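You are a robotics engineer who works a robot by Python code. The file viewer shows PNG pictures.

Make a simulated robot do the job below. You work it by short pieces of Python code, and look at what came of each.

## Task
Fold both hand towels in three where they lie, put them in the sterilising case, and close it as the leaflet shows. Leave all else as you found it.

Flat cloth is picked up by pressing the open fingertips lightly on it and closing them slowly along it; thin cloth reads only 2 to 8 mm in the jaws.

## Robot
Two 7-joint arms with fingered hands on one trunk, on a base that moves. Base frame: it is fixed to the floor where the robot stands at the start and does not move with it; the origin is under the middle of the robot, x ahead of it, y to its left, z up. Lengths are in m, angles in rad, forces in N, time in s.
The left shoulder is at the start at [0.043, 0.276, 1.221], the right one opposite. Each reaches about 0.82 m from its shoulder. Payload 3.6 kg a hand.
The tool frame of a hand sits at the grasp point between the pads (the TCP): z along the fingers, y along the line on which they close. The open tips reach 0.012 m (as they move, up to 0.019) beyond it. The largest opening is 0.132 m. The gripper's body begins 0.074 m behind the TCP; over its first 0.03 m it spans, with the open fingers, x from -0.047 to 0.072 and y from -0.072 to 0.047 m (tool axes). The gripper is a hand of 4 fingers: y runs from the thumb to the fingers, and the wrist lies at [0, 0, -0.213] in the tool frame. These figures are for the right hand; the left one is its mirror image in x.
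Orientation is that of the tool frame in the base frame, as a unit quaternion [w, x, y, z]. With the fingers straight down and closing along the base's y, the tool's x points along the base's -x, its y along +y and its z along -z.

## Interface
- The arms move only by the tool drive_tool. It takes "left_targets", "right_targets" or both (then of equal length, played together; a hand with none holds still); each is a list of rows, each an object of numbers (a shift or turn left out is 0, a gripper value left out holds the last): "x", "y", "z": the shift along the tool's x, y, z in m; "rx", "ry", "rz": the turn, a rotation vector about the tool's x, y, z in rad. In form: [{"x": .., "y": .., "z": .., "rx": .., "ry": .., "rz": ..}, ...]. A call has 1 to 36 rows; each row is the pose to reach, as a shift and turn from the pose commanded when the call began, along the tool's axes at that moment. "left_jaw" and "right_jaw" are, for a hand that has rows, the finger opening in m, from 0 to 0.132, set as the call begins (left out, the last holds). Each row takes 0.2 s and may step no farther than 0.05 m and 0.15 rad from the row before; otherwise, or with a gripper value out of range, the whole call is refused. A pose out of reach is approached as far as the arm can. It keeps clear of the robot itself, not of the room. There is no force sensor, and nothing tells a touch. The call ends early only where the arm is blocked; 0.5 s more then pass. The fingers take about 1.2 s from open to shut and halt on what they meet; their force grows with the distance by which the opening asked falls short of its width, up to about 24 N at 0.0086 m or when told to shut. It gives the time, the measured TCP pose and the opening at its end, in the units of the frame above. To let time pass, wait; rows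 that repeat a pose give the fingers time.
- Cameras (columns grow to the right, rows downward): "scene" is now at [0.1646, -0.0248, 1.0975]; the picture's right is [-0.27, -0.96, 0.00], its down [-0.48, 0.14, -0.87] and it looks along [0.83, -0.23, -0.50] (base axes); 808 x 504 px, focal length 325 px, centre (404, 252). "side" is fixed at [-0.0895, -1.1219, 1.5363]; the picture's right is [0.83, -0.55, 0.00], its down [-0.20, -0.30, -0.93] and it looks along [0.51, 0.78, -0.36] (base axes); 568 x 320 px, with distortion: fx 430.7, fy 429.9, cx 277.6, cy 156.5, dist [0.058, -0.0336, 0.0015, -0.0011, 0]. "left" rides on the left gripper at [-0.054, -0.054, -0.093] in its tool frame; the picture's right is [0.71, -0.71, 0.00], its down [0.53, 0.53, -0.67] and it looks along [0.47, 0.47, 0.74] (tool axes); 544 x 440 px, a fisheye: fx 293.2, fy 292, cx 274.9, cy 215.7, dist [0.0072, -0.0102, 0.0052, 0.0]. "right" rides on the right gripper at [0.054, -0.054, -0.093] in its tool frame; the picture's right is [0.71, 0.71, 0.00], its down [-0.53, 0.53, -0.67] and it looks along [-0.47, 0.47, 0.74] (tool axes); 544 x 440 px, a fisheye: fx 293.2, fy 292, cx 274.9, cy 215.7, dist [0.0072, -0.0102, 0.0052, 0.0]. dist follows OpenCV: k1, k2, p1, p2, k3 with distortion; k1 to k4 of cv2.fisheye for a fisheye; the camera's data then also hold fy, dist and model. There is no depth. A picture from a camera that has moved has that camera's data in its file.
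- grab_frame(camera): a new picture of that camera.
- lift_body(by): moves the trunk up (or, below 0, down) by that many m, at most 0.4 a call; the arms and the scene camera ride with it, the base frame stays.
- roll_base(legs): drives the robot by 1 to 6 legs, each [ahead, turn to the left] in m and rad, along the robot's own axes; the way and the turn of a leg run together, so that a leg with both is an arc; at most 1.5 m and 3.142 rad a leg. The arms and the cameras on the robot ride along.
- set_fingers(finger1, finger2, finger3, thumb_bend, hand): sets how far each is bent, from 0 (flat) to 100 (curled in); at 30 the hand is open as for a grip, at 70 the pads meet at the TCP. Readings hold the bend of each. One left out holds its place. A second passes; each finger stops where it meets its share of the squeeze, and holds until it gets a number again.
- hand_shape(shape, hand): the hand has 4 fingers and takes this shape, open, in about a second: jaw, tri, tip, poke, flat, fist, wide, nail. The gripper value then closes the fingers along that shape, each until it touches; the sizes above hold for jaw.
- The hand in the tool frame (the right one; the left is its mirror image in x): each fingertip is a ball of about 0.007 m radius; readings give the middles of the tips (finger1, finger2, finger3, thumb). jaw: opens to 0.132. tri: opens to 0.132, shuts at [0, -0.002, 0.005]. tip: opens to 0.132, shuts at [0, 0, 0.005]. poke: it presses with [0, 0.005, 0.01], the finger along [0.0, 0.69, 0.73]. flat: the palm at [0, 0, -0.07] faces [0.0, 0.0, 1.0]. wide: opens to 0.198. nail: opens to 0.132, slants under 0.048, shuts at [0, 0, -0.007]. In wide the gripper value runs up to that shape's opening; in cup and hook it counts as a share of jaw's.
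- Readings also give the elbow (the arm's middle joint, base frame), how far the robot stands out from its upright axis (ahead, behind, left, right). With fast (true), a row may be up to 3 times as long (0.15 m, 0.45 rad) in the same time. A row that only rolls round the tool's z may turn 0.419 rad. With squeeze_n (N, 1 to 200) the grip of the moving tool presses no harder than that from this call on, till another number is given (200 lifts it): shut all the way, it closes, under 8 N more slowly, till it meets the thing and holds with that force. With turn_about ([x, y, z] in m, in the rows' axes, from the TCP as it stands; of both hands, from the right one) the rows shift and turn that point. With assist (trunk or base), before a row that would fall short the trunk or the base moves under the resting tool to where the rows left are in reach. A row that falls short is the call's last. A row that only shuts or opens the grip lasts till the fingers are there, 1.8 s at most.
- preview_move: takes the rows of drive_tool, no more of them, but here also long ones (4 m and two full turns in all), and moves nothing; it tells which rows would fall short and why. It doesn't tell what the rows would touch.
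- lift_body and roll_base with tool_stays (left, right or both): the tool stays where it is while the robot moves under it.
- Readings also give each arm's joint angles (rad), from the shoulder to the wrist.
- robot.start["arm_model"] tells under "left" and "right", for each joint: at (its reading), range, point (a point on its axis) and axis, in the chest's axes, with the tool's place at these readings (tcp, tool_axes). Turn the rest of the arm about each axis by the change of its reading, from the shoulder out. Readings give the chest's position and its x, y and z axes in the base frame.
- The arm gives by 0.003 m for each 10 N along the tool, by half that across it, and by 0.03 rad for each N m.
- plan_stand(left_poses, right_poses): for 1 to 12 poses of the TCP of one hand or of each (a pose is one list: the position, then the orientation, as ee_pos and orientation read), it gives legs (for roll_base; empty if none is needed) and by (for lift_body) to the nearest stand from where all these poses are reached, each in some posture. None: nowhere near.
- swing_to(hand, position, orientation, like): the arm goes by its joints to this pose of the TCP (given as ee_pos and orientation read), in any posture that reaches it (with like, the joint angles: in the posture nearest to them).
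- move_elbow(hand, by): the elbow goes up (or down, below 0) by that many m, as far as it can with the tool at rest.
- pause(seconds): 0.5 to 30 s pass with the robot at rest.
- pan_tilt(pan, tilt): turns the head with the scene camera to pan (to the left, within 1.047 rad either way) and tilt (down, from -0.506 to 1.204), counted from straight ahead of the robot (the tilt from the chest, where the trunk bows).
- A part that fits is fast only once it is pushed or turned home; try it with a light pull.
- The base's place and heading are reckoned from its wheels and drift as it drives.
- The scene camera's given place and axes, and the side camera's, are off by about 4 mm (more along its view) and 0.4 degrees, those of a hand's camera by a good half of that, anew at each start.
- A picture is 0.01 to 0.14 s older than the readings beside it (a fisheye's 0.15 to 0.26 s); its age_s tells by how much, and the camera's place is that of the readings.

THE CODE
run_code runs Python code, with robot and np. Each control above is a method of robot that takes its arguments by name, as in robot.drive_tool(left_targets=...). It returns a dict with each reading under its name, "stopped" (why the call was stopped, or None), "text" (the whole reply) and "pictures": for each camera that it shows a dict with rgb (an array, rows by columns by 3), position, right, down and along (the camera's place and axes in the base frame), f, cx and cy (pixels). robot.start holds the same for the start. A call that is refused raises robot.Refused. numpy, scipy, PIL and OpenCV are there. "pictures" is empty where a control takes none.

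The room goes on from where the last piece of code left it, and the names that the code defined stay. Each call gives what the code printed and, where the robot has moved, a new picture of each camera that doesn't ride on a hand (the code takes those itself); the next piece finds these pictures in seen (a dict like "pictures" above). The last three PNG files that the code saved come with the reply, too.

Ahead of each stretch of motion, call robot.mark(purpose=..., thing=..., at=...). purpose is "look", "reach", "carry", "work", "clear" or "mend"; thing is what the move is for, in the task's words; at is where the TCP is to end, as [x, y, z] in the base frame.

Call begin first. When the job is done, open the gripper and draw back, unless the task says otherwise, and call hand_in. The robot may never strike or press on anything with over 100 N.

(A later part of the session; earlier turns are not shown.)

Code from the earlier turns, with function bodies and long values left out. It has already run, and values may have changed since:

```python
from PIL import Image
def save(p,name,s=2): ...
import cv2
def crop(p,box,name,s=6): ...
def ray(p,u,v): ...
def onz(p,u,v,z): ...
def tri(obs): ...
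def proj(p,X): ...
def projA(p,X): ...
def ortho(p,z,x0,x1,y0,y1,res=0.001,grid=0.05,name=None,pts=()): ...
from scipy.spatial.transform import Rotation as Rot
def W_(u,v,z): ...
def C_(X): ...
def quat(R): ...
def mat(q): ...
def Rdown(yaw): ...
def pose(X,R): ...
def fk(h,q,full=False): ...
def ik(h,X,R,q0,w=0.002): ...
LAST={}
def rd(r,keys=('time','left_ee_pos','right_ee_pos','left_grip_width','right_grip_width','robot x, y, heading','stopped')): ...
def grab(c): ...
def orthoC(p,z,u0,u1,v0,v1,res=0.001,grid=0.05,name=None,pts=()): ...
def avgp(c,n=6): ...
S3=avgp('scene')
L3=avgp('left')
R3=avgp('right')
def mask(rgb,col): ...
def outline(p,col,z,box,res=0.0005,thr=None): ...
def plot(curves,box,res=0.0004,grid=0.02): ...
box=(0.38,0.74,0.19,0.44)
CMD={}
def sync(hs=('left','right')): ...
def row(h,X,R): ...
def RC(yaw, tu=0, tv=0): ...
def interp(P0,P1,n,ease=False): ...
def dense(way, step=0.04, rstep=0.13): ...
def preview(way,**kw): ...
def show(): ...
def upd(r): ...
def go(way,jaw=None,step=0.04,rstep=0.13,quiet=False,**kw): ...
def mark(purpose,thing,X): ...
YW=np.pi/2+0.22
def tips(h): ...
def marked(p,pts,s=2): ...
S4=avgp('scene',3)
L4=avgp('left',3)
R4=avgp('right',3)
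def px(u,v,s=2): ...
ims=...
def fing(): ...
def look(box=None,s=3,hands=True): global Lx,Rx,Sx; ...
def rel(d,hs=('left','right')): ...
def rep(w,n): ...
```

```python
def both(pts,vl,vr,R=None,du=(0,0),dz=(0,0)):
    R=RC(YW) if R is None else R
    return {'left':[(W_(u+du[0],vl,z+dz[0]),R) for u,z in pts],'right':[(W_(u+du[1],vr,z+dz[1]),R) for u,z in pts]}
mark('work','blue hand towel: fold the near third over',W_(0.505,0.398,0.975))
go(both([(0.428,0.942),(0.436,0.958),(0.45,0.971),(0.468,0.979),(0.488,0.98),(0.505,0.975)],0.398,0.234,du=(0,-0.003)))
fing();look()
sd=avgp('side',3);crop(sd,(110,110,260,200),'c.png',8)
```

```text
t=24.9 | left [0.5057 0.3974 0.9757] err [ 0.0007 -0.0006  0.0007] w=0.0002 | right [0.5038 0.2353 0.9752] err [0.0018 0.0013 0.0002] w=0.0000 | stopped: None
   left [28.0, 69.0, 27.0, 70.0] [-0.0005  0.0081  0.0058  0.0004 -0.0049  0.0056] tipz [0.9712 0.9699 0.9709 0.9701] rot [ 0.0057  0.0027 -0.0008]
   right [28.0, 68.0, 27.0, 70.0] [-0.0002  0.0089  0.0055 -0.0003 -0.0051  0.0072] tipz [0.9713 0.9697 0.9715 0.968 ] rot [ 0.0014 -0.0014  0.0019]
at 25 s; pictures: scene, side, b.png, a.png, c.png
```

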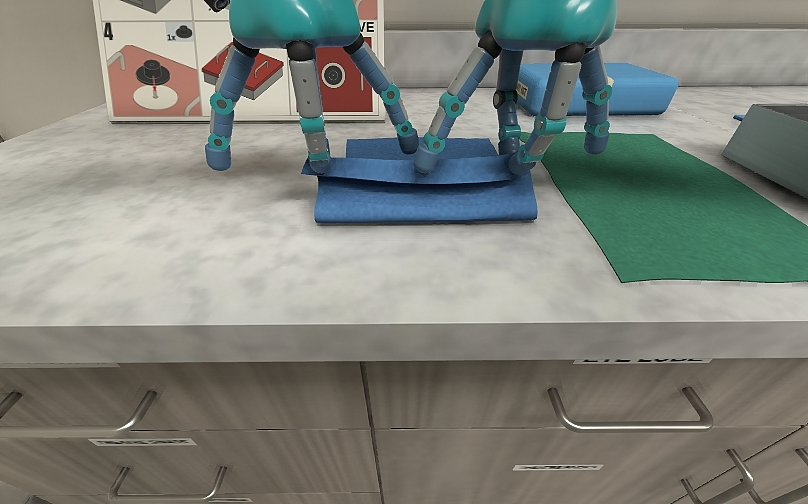

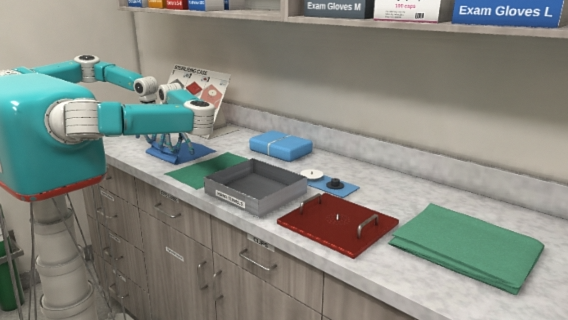

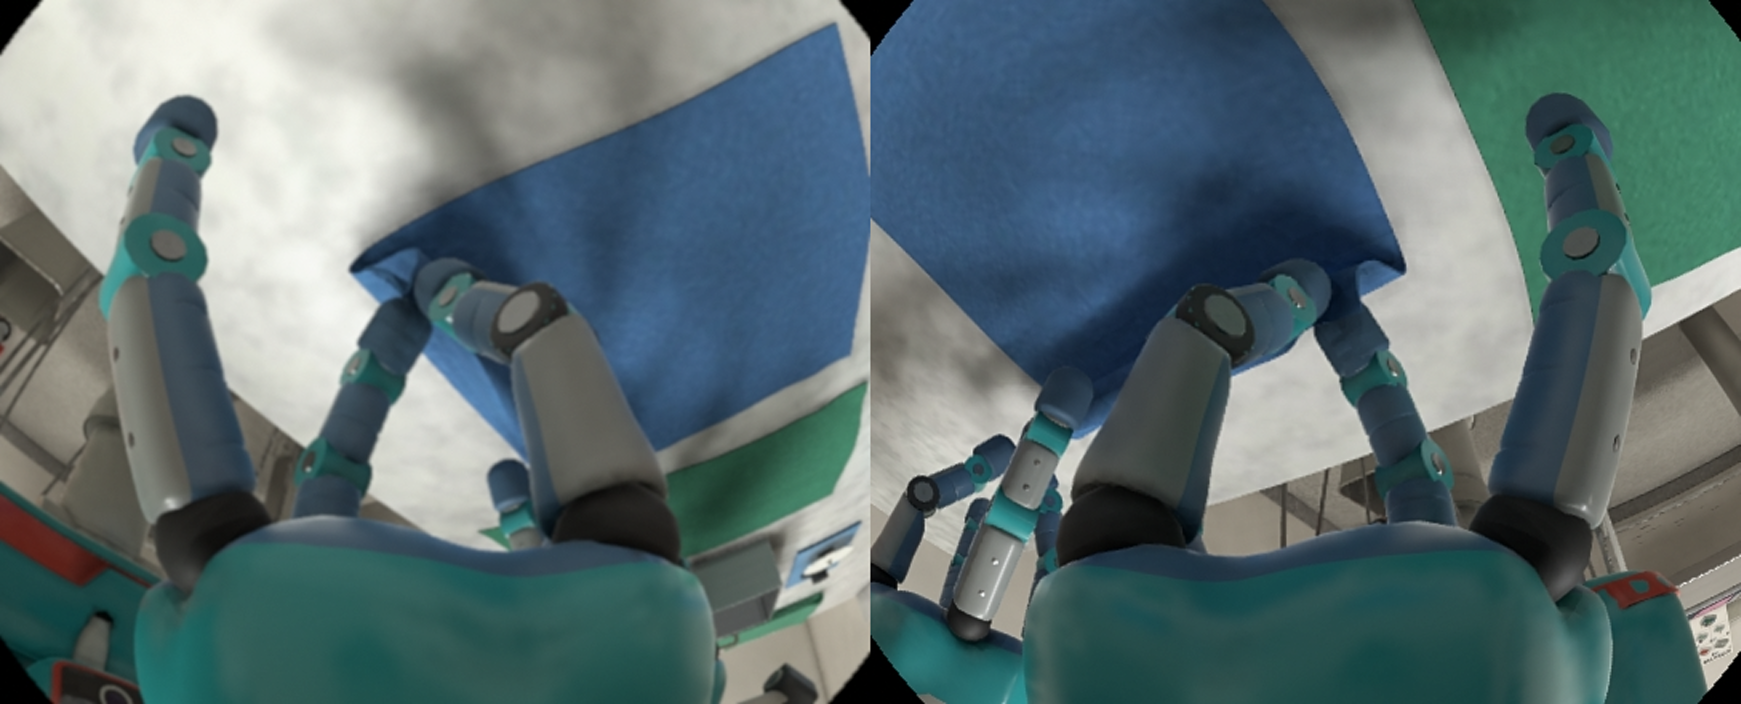

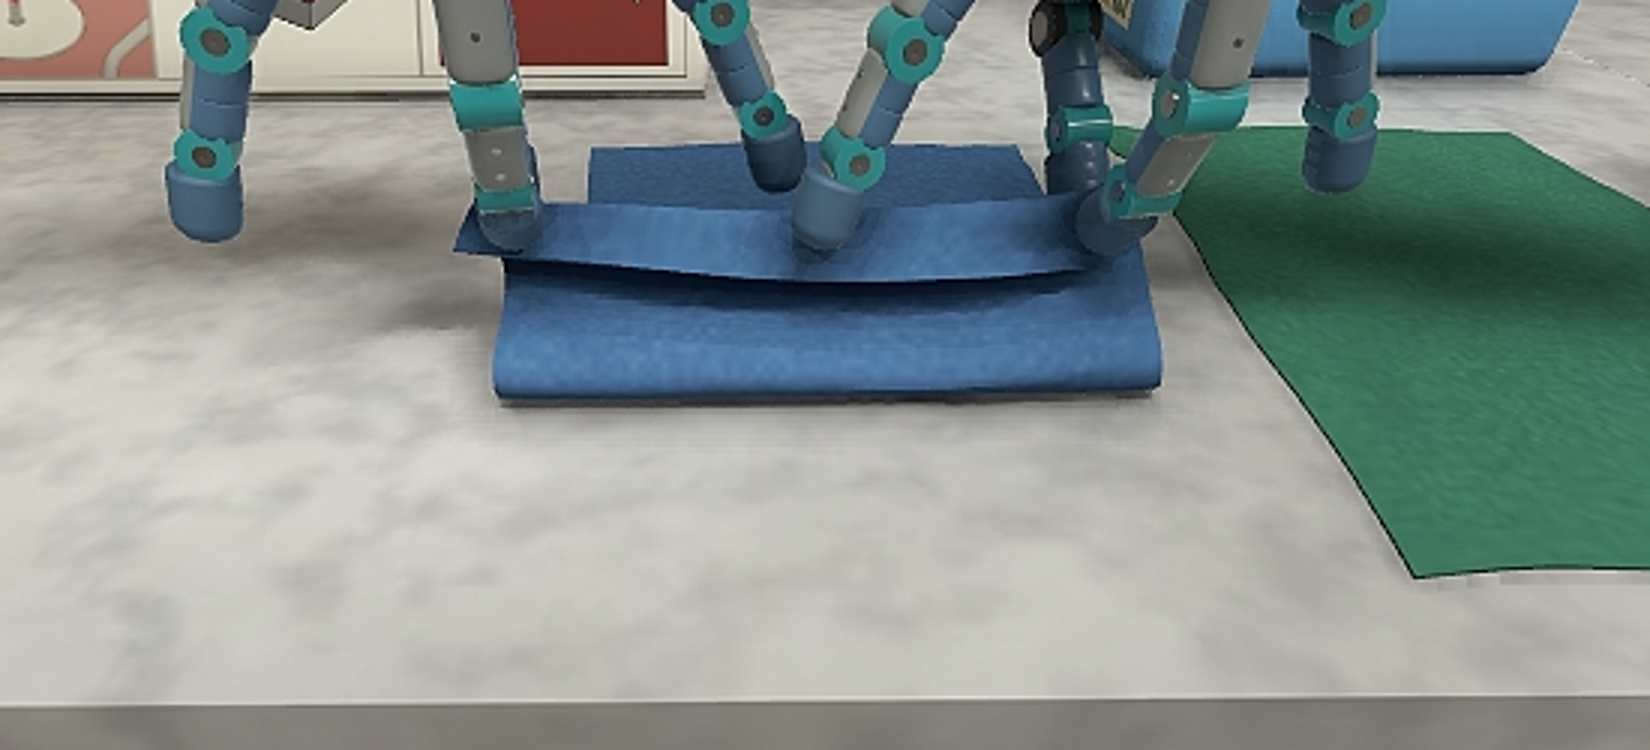

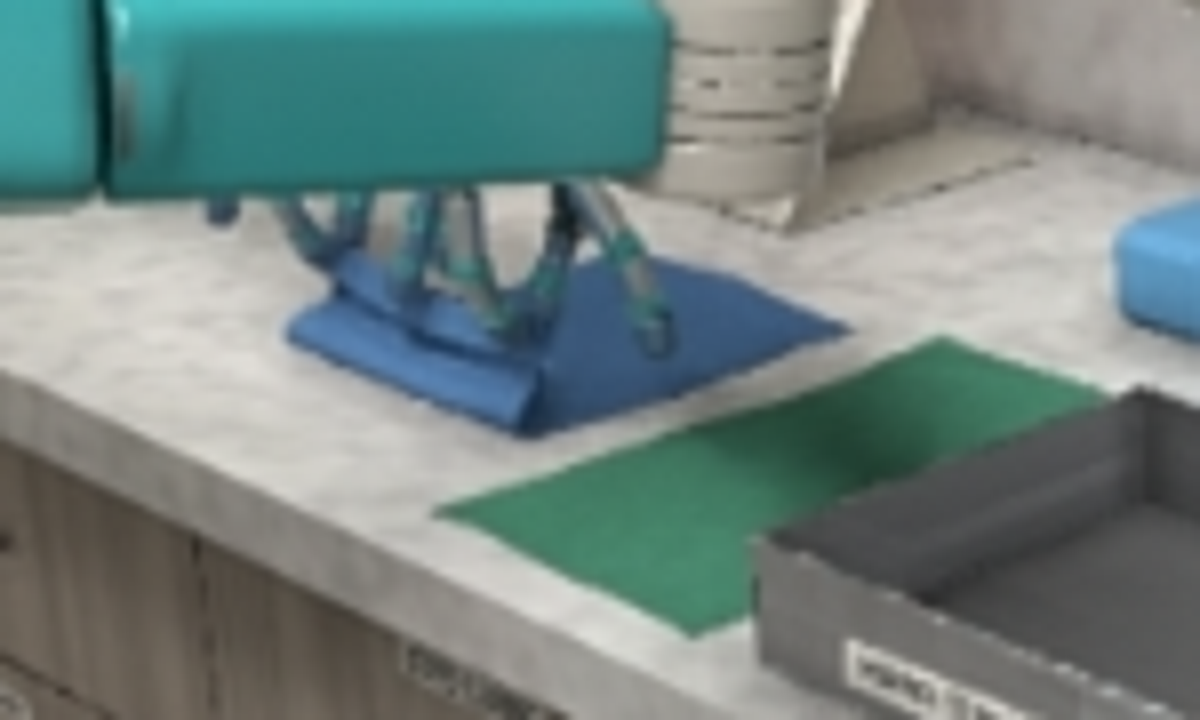

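```python
def cz(p,u,v,z=0.9215,s=1,off=(0,0)):
    a,b=px(u,v,s); return C_(onz(p,a+off[0],b+off[1],z))
print(cz(Sx,425,222,0.923),cz(Sx,347,139,0.92),cz(Sx,490,138,0.92))
mark('work','blue hand towel: fold the near third over',W_(0.548,0.397,0.945))
go(both([(0.521,0.968),(0.536,0.957),(0.548,0.945)],0.396,0.231,du=(0,-0.003)))
fing();look()
sd=avgp('side',3);crop(sd,(110,110,260,200),'c.png',8)
```

```text
[0.4712 0.308  0.923 ] [0.6829 0.4039 0.92  ] [0.6853 0.2046 0.92  ]
t=25.9 | left [0.548  0.3951 0.9465] err [-0.     -0.0009  0.0015] w=0.0002 | right [0.5455 0.2322 0.9423] err [ 0.0005  0.0012 -0.0027] w=0.0000 | stopped: None
   left [28.0, 69.0, 27.0, 70.0] [-0.0005  0.0081  0.0058  0.0004 -0.0049  0.0056] tipz [0.9419 0.9407 0.9418 0.9409] rot [ 0.0043  0.0042 -0.0008]
   right [28.0, 68.0, 28.0, 70.0] [-0.0002  0.0089  0.0055 -0.0003 -0.0051  0.0072] tipz [0.9385 0.9368 0.9387 0.9351] rot [0.     0.     0.0019]
at 26 s; pictures: scene, side, b.png, a.png, c.png
```

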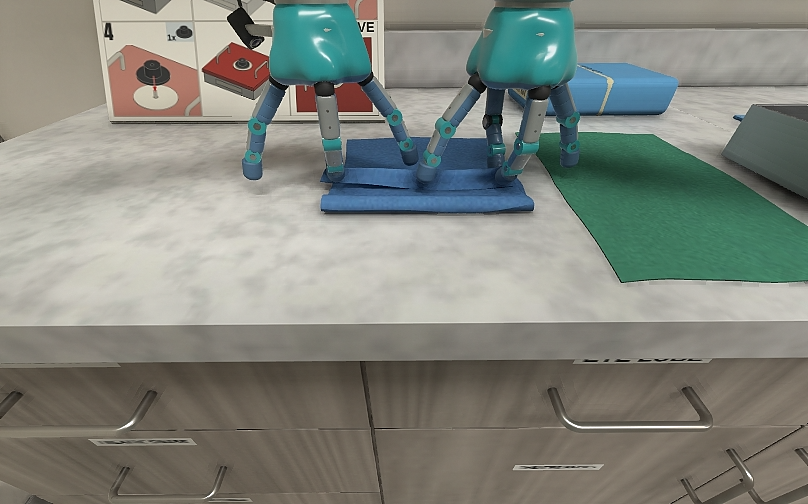

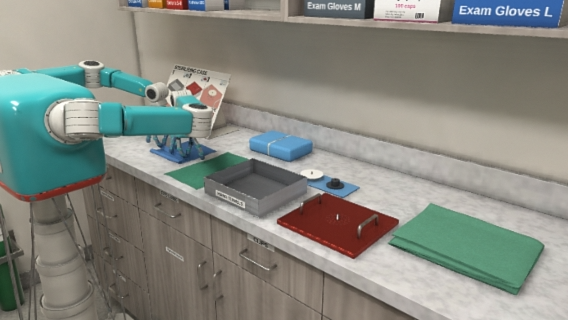

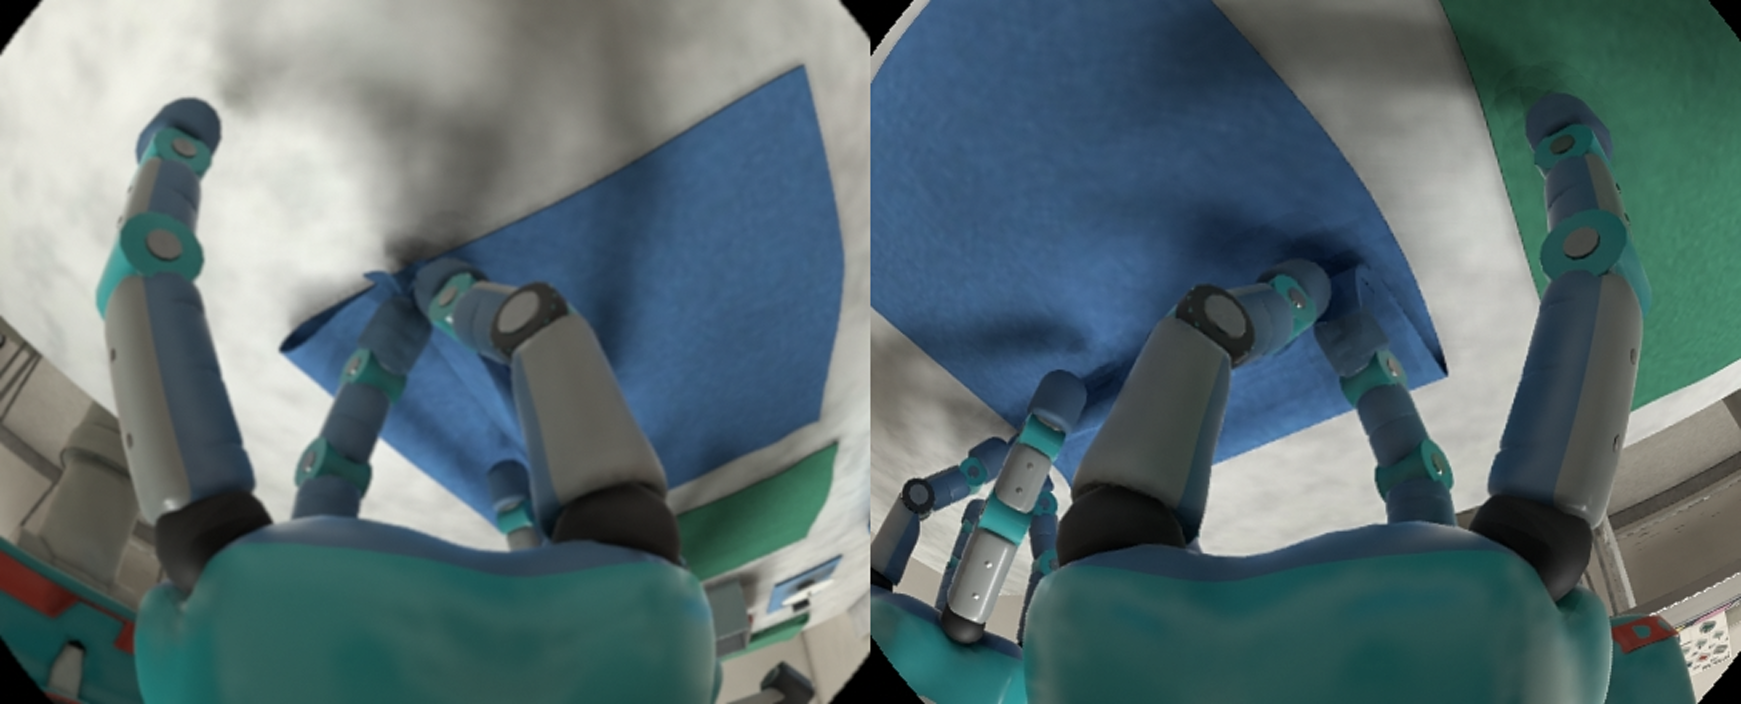

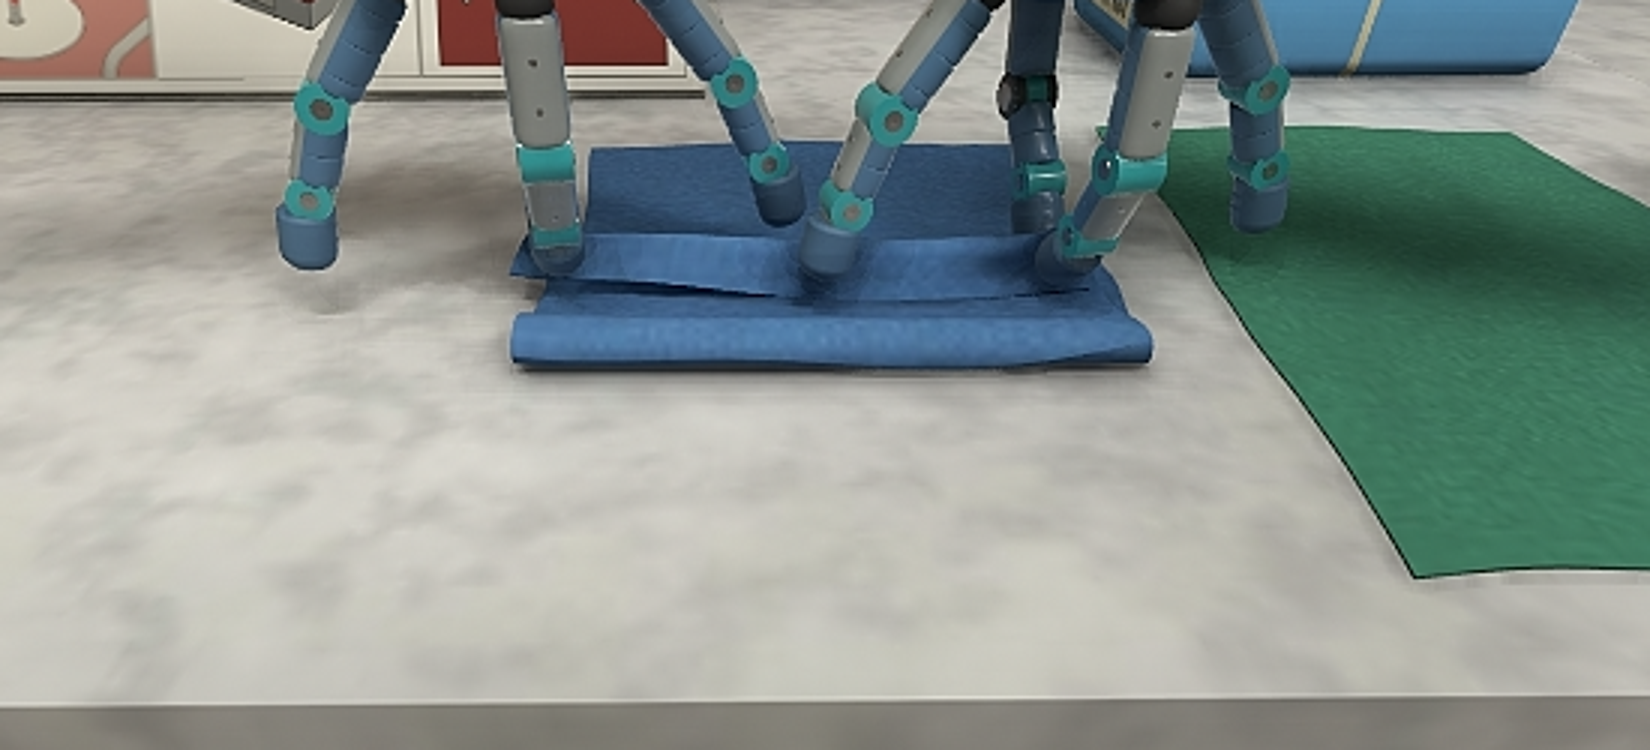

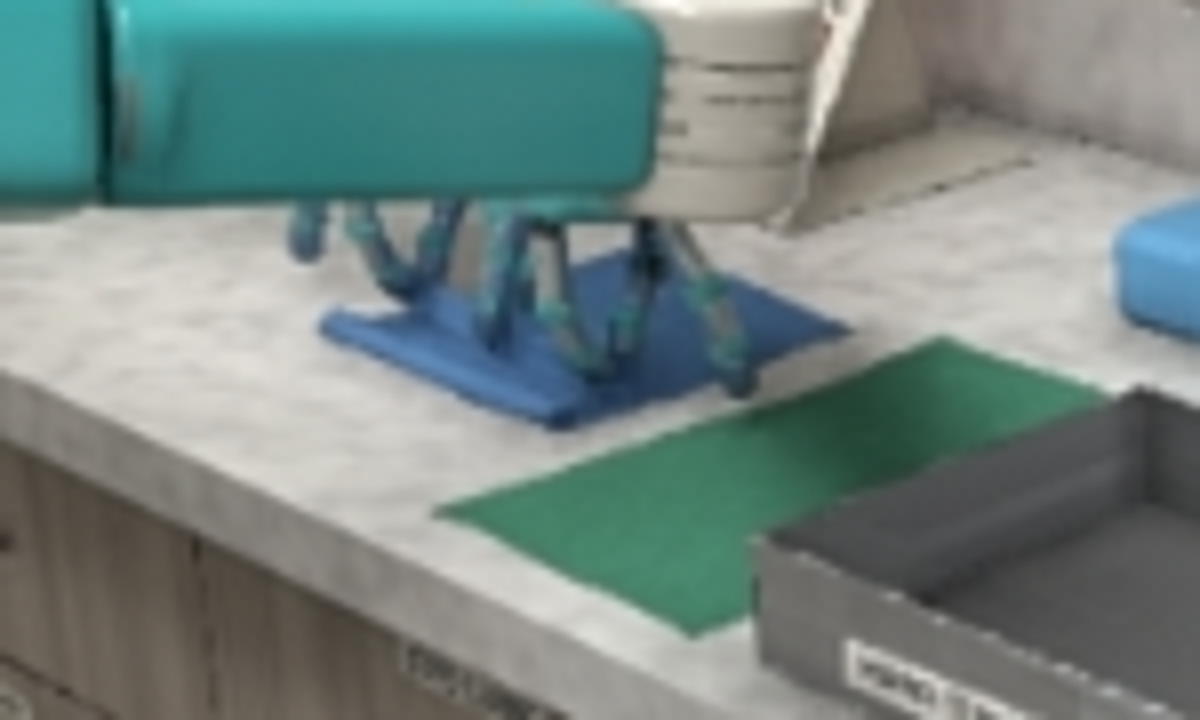

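```python
print(cz(Sx,425,212,0.925),cz(Lx,279,350,0.927,1.6),cz(Rx,1448-870.4,377,0.927,1.6),cz(Lx,805,65,0.921,1.6))
mark('work','blue hand towel: smooth the hem flat',W_(0.60,0.396,0.95))
go(both([(0.549,0.942),(0.552,0.941),(0.565,0.941),(0.58,0.941),(0.595,0.942),(0.606,0.95),(0.618,0.965)],0.396,0.231,du=(0,-0.003),dz=(-0.001,0.002)),jaw=0.016)
fing();look()
sd=avgp('side',3);crop(sd,(110,110,260,200),'c.png',8)
```

```text
[0.4845 0.3074 0.925 ] [0.4896 0.4042 0.927 ] [0.4866 0.2105 0.927 ] [0.6771 0.4072 0.921 ]
t=27.9 | left [0.6173 0.3957 0.9655] err [-0.0007 -0.0003  0.0015] w=0.0149 | right [0.6167 0.2328 0.9657] err [ 0.0017  0.0018 -0.0013] w=0.0160 | stopped: None
   left [5.0, 65.0, 6.0, 66.0] [ 0.0002  0.0143  0.0051  0.0009 -0.0149  0.0058] tipz [0.975  0.9604 0.9745 0.9596] rot [ 0.0043  0.0042 -0.0008]
   right [6.0, 65.0, 4.0, 65.0] [ 0.      0.0145  0.0045 -0.0002 -0.0157  0.0055] tipz [0.9746 0.9612 0.977  0.9602] rot [ 0.0042 -0.0015  0.0002]
at 28 s; pictures: scene, side, b.png, a.png, c.png
```

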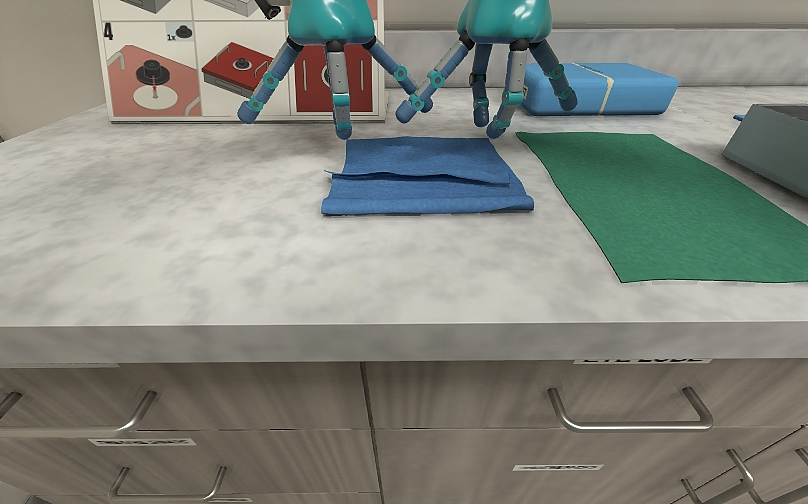

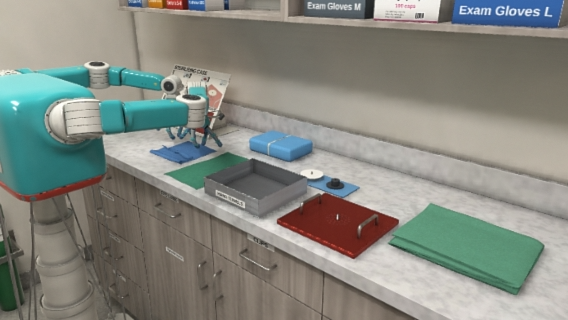

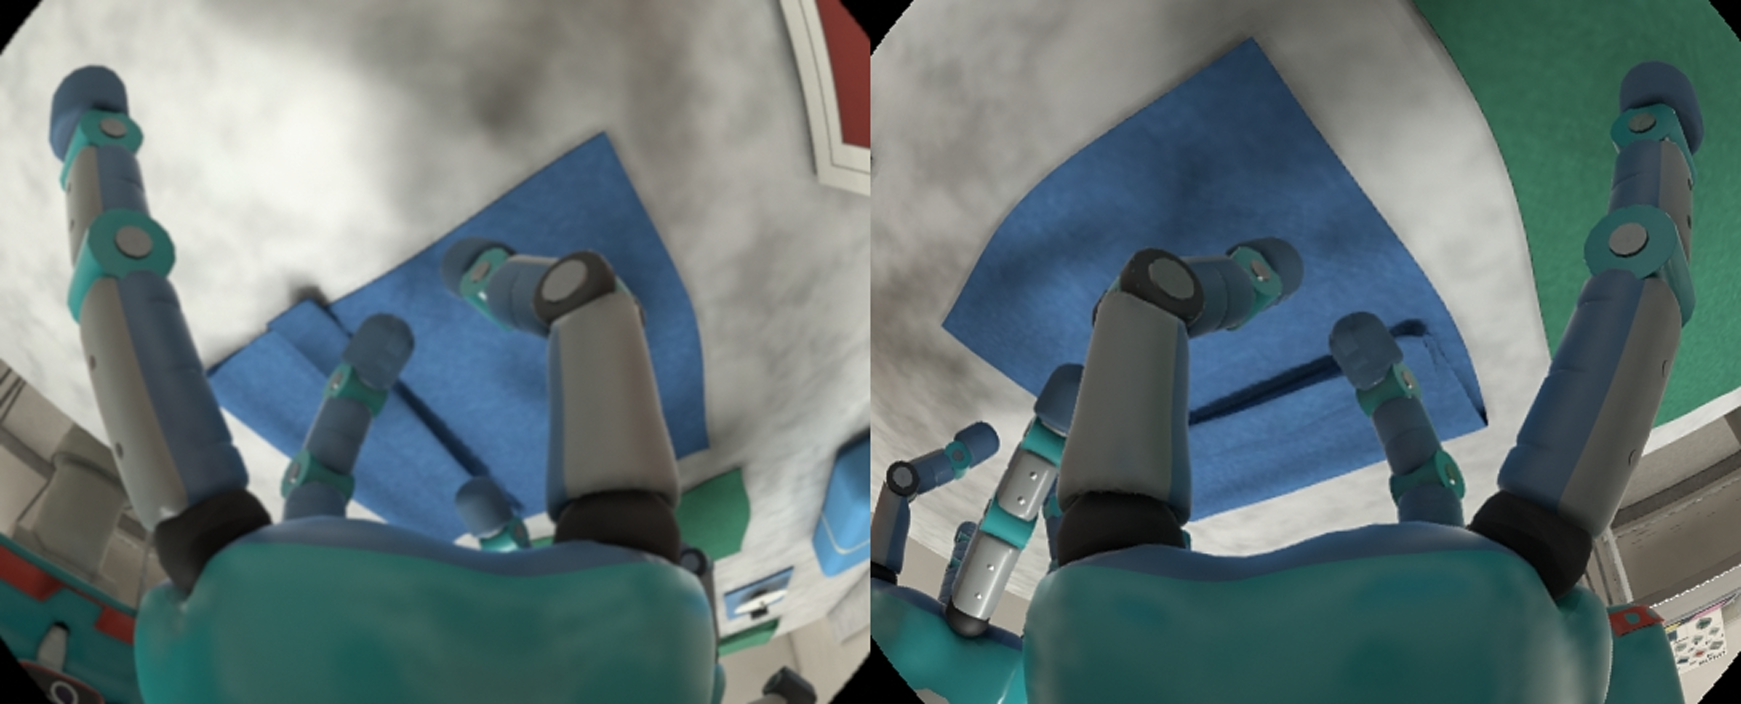

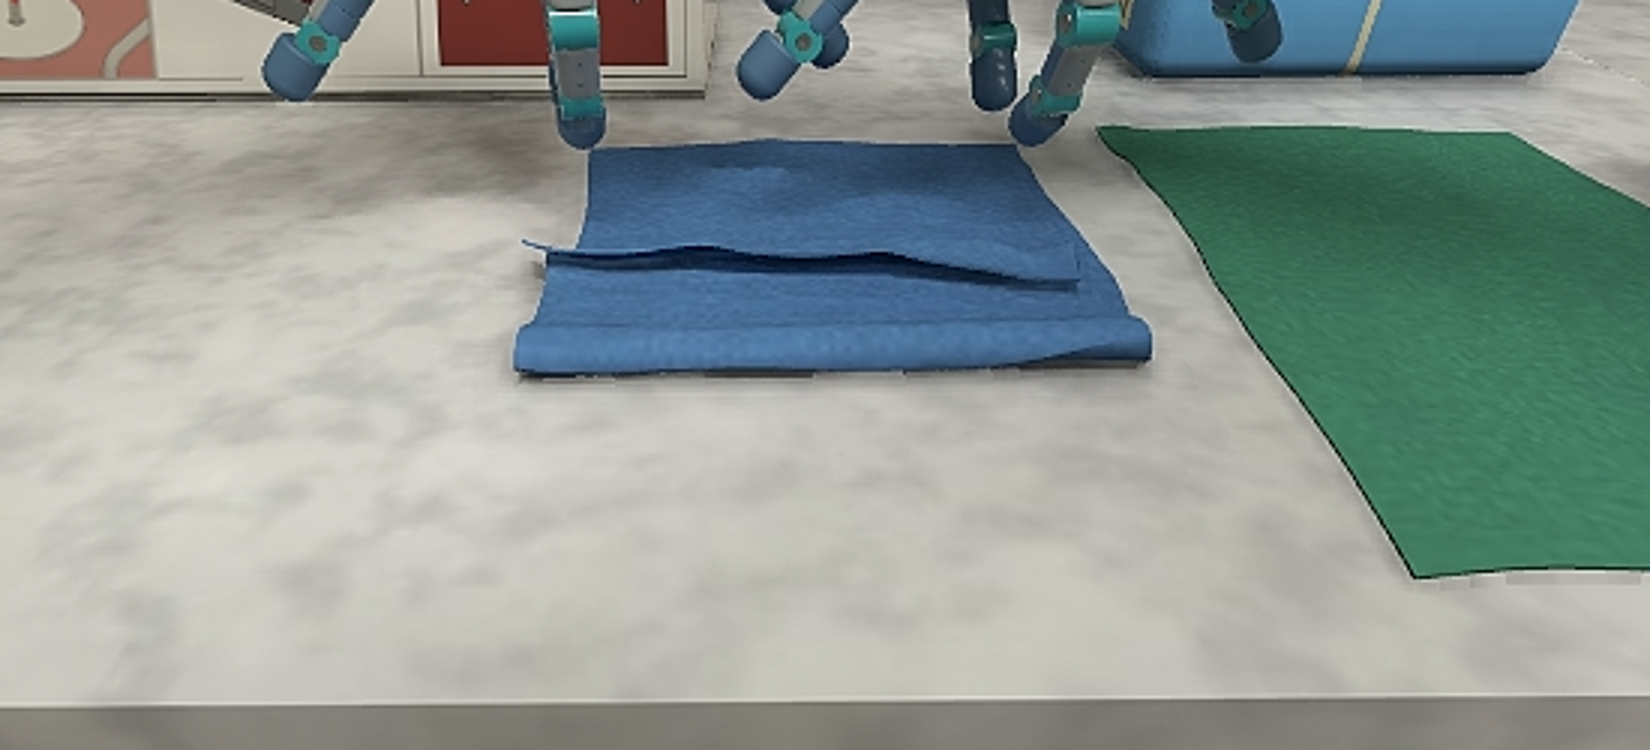

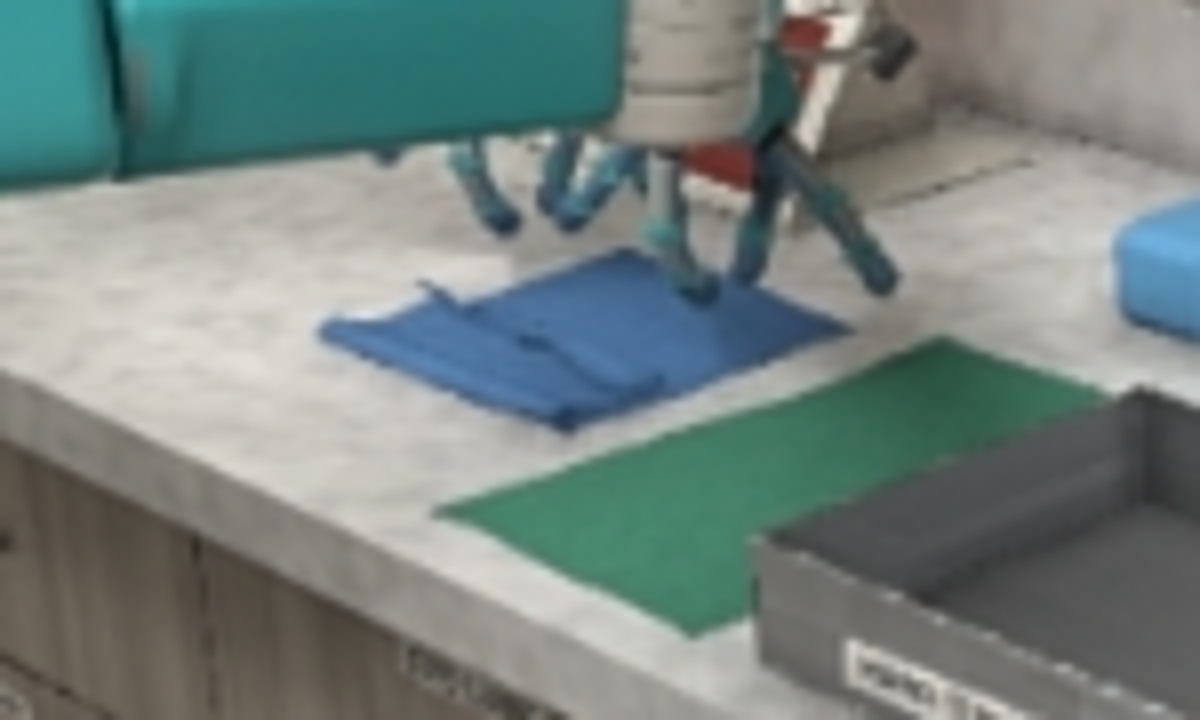

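```python
Sx=avgp('scene',8);Lx=avgp('left',6);Rx=avgp('right',6)
def enh(p,box,name,s=8,g=1.6):
    a=p['rgb'][box[1]:box[3],box[0]:box[2]].astype(float)
    a=np.clip(a*g,0,255).astype(np.uint8)
    Image.fromarray(cv2.resize(a,None,fx=s,fy=s,interpolation=cv2.INTER_CUBIC)).save(name)
enh(Sx,(315,150,540,225),'a.png',8)
enh(Lx,(120,170,345,345),'b.png',6)
enh(Rx,(180,170,405,335),'c.png',6)
```

```text
at 28 s; pictures: a.png, b.png, c.png
```

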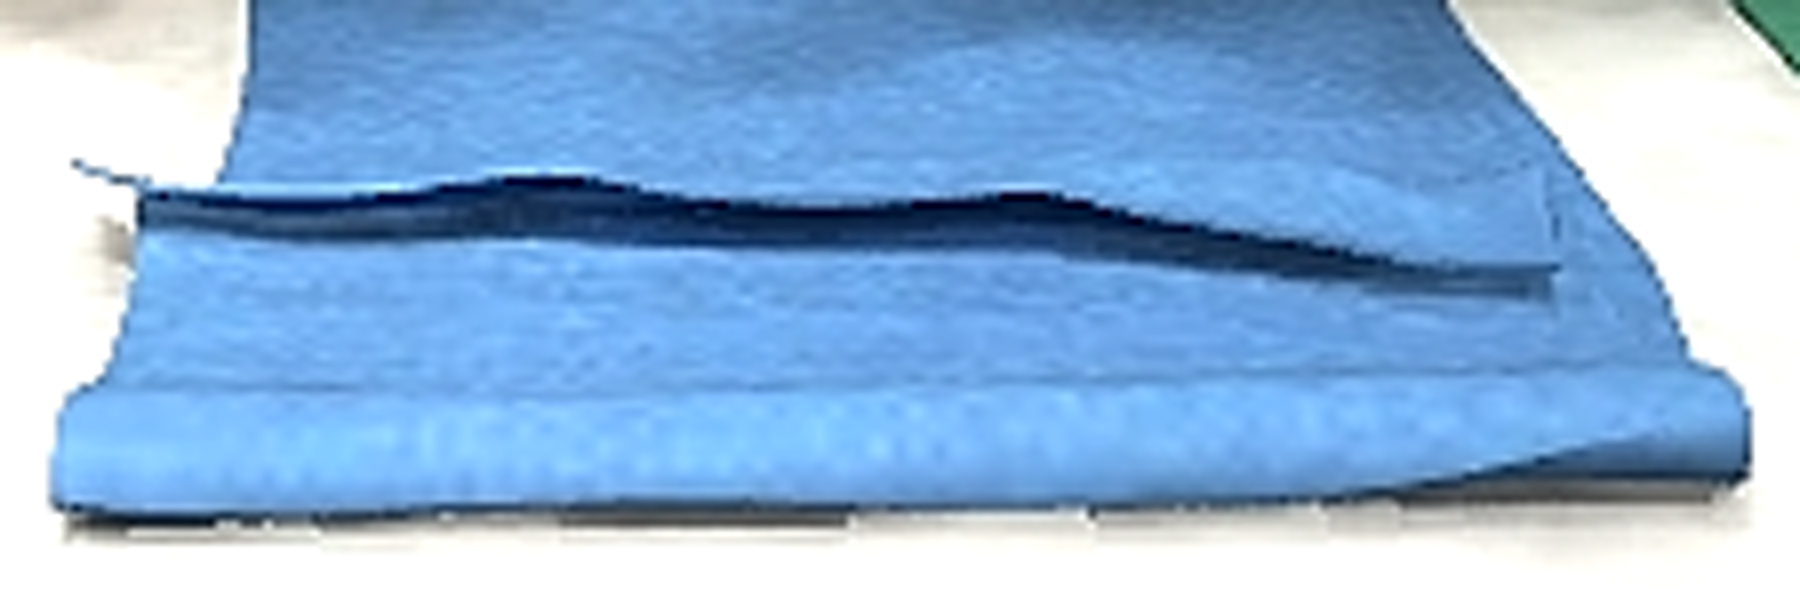

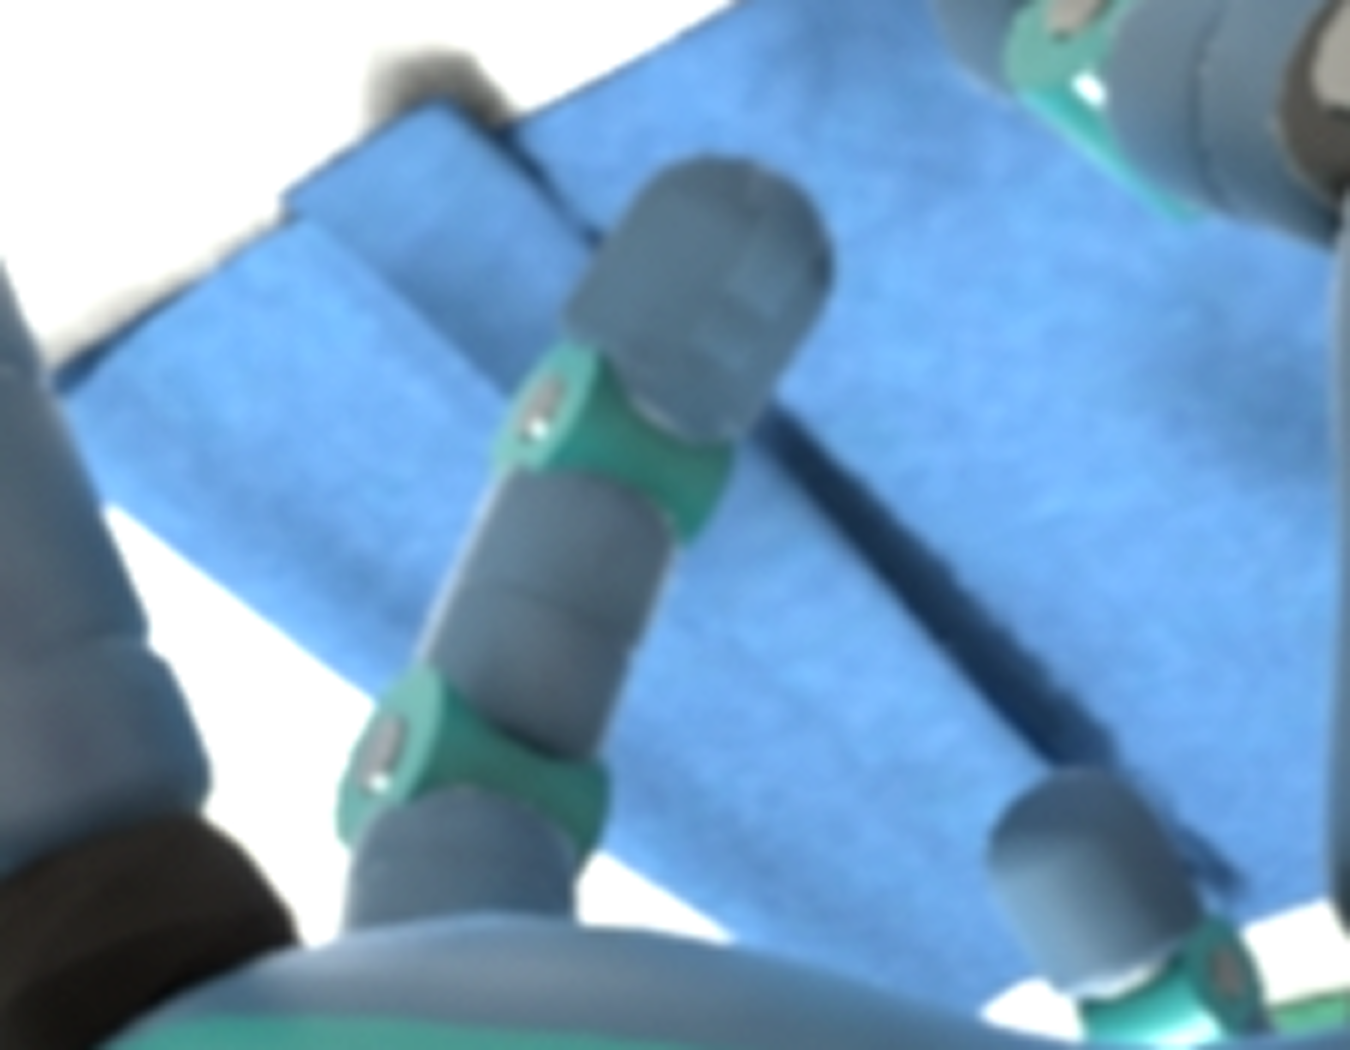

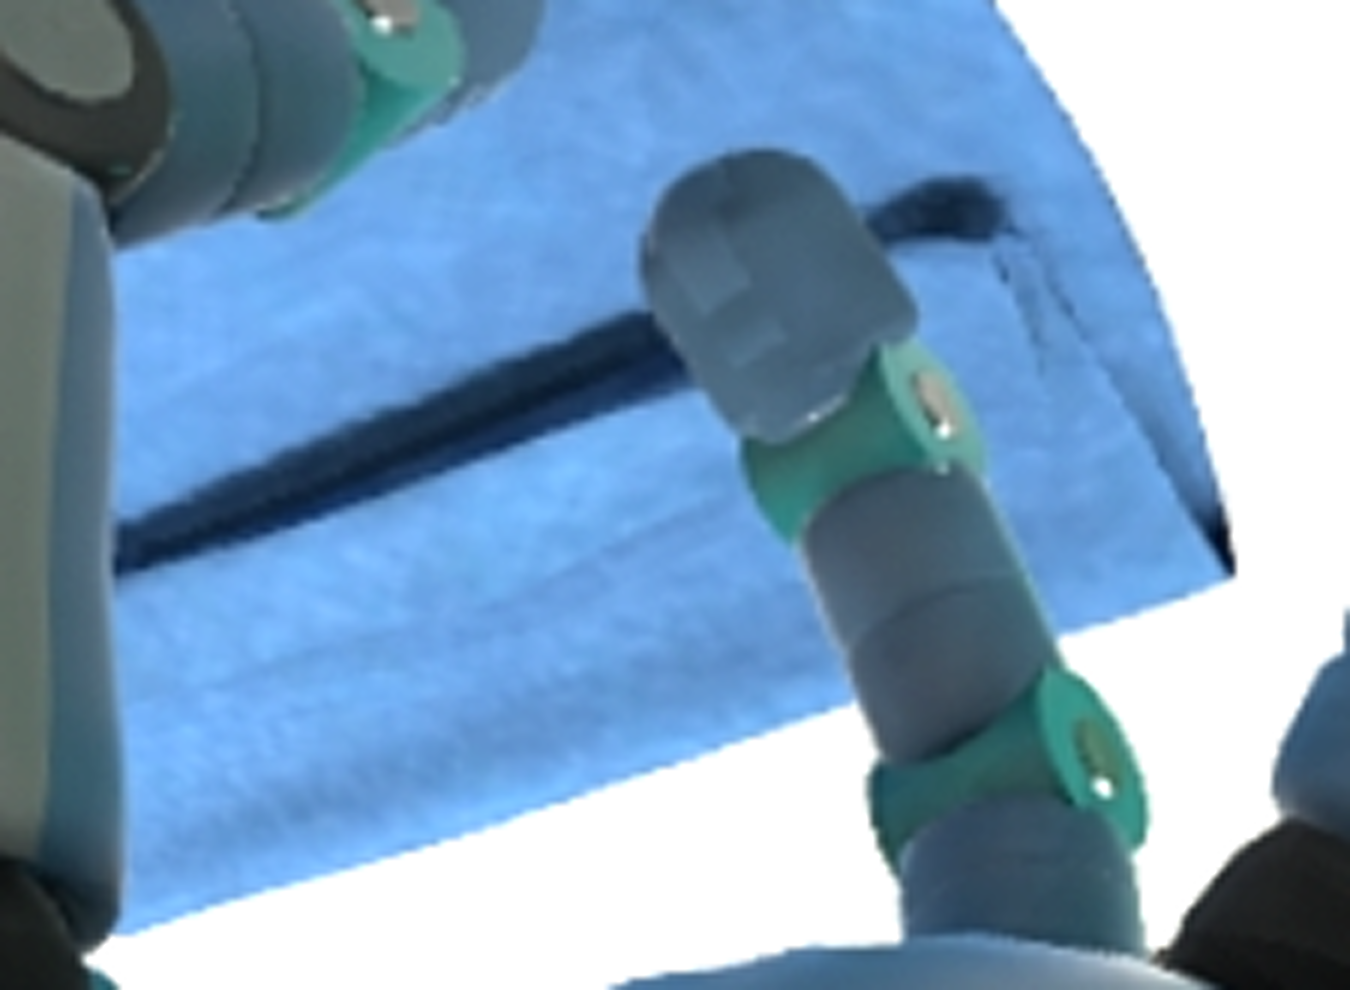

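```python
def cp(u,v,box,s): return (box[0]+(u+0.5)/s-0.5,box[1]+(v+0.5)/s-0.5)
bS,bL,bR=(315,150),(120,170),(180,170)
def T(*obs):
    X,e=tri(obs);return C_(X),e
print('hem edge left',T((Sx,*cp(72,160,bS,8)),(Lx,*cp(283,197,bL,6))))
print('hem fold left',T((Sx,*cp(140,190,bS,8)),(Lx,*cp(443,100,bL,6))))
print('hem edge right',T((Sx,*cp(1560,268,bS,8)),(Rx,*cp(1048,375,bR,6))))
print('hem fold right',T((Sx,*cp(1542,170,bS,8)),(Rx,*cp(995,243,bR,6))))
print('fold right',T((Sx,*cp(1750,440,bS,8)),(Rx,*cp(1235,575,bR,6))))
print('far left',T((Sx,346.8,139),(Lx,*px(605,131,1.6))))
print('far right',T((Sx,489.3,138),(Rx,*px(1253-870.4,37,1.6))),T((Lx,*px(709,448,1.6)),(Rx,*px(1253-870.4,37,1.6))))
print('far left LR',T((Lx,*px(605,131,1.6)),(Rx,*px(942-870.4,325,1.6))))
for q in [(300,200),(550,178),(800,208),(1040,195),(1300,245)]:
    print(q,[C_(onz(Sx,*cp(*q,bS,8),z)) for z in (0.93,0.935,0.94)])
```

```text
hem edge left (array([0.5529, 0.4099, 0.9348]), [0.0001, 0.0001])
hem fold left (array([0.5668, 0.4049, 0.924 ]), [0.0001, 0.0001])
hem edge right (array([0.5375, 0.2175, 0.9264]), [0.0004, 0.0004])
hem fold right (array([0.5611, 0.2144, 0.9289]), [0.0006, 0.0006])
fold right (array([0.4907, 0.2088, 0.9285]), [0.0008, 0.0008])
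far left (array([0.6832, 0.4042, 0.9198]), [0.0, 0.0])
far right (array([0.6802, 0.208 , 0.922 ]), [0.001, 0.001]) (array([0.6812, 0.2089, 0.9228]), [0.0007, 0.0007])
far left LR (array([0.682 , 0.4041, 0.9195]), [0.0013, 0.0013])
(300, 200) [array([0.5508, 0.3805, 0.93  ]), array([0.5404, 0.3788, 0.935 ]), array([0.5299, 0.377 , 0.94  ])]
(550, 178) [array([0.5572, 0.3479, 0.93  ]), array([0.5465, 0.3472, 0.935 ]), array([0.5359, 0.3466, 0.94  ])]
(800, 208) [array([0.548 , 0.3147, 0.93  ]), array([0.5376, 0.3152, 0.935 ]), array([0.5273, 0.3156, 0.94  ])]
(1040, 195) [array([0.5516, 0.2829, 0.93  ]), array([0.5411, 0.2844, 0.935 ]), array([0.5306, 0.2859, 0.94  ])]
(1300, 245) [array([0.5369, 0.2512, 0.93  ]), array([0.5269, 0.2537, 0.935 ]), array([0.5169, 0.2563, 0.94  ])]
at 28 s; pictures: none, as the robot has not moved
```

```python
def at_tip(P,R,t): return (np.asarray(P)-R@np.asarray(t,float),R)
Rb=RC(np.pi/2+0.33,tu=0.17); tN=(0,0.027,0.005)
def brush(pts,vl,vr,dz=(0,0)):
    return {'left':[at_tip(W_(u,vl,z+dz[0]),Rb,tN) for u,z in pts],'right':[at_tip(W_(u,vr,z+dz[1]),Rb,tN) for u,z in pts]}
w=brush([(0.56,0.962),(0.53,0.953),(0.523,0.94),(0.523,0.932)],0.404,0.272)
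preview(w)
mark('mend','blue hand towel: turn the hem out',w['left'][-1][0])
go(w,jaw=0.04)
fing();print([C_(tips(h)[1]) for h in ('left','right')]);look()
```

```text
every row is in reach
left fingertips at the last pose, as now bent (base frame): [[0.372, 0.617, 0.946], [0.414, 0.529, 0.934], [0.477, 0.457, 0.956], [0.439, 0.546, 0.938]]
right fingertips at the last pose, as now bent (base frame): [[0.511, 0.331, 0.955], [0.448, 0.403, 0.933], [0.405, 0.491, 0.945], [0.473, 0.419, 0.938]]
t=29.3 | left [0.5486 0.4136 0.9424] err [0.0012 0.0009 0.0012] w=0.0399 | right [0.5486 0.2812 0.9401] err [ 0.0012  0.0005 -0.0011] w=0.0396 | stopped: None
   left [5.0, 58.0, 6.0, 57.0] [-0.0005  0.0264  0.0054  0.0001 -0.0268  0.0051] tipz [0.946  0.9327 0.9571 0.9418] rot [ 0.0011 -0.0028 -0.0034]
   right [6.0, 58.0, 4.0, 58.0] [-0.0006  0.0268  0.0059 -0.0001 -0.0264  0.0042] tipz [0.9545 0.93   0.9456 0.9401] rot [-0.0006  0.0013 -0.0017]
[array([0.5247, 0.4056, 0.9327]), array([0.5244, 0.2731, 0.93  ])]
at 29 s; pictures: scene, side, b.png, a.png
```

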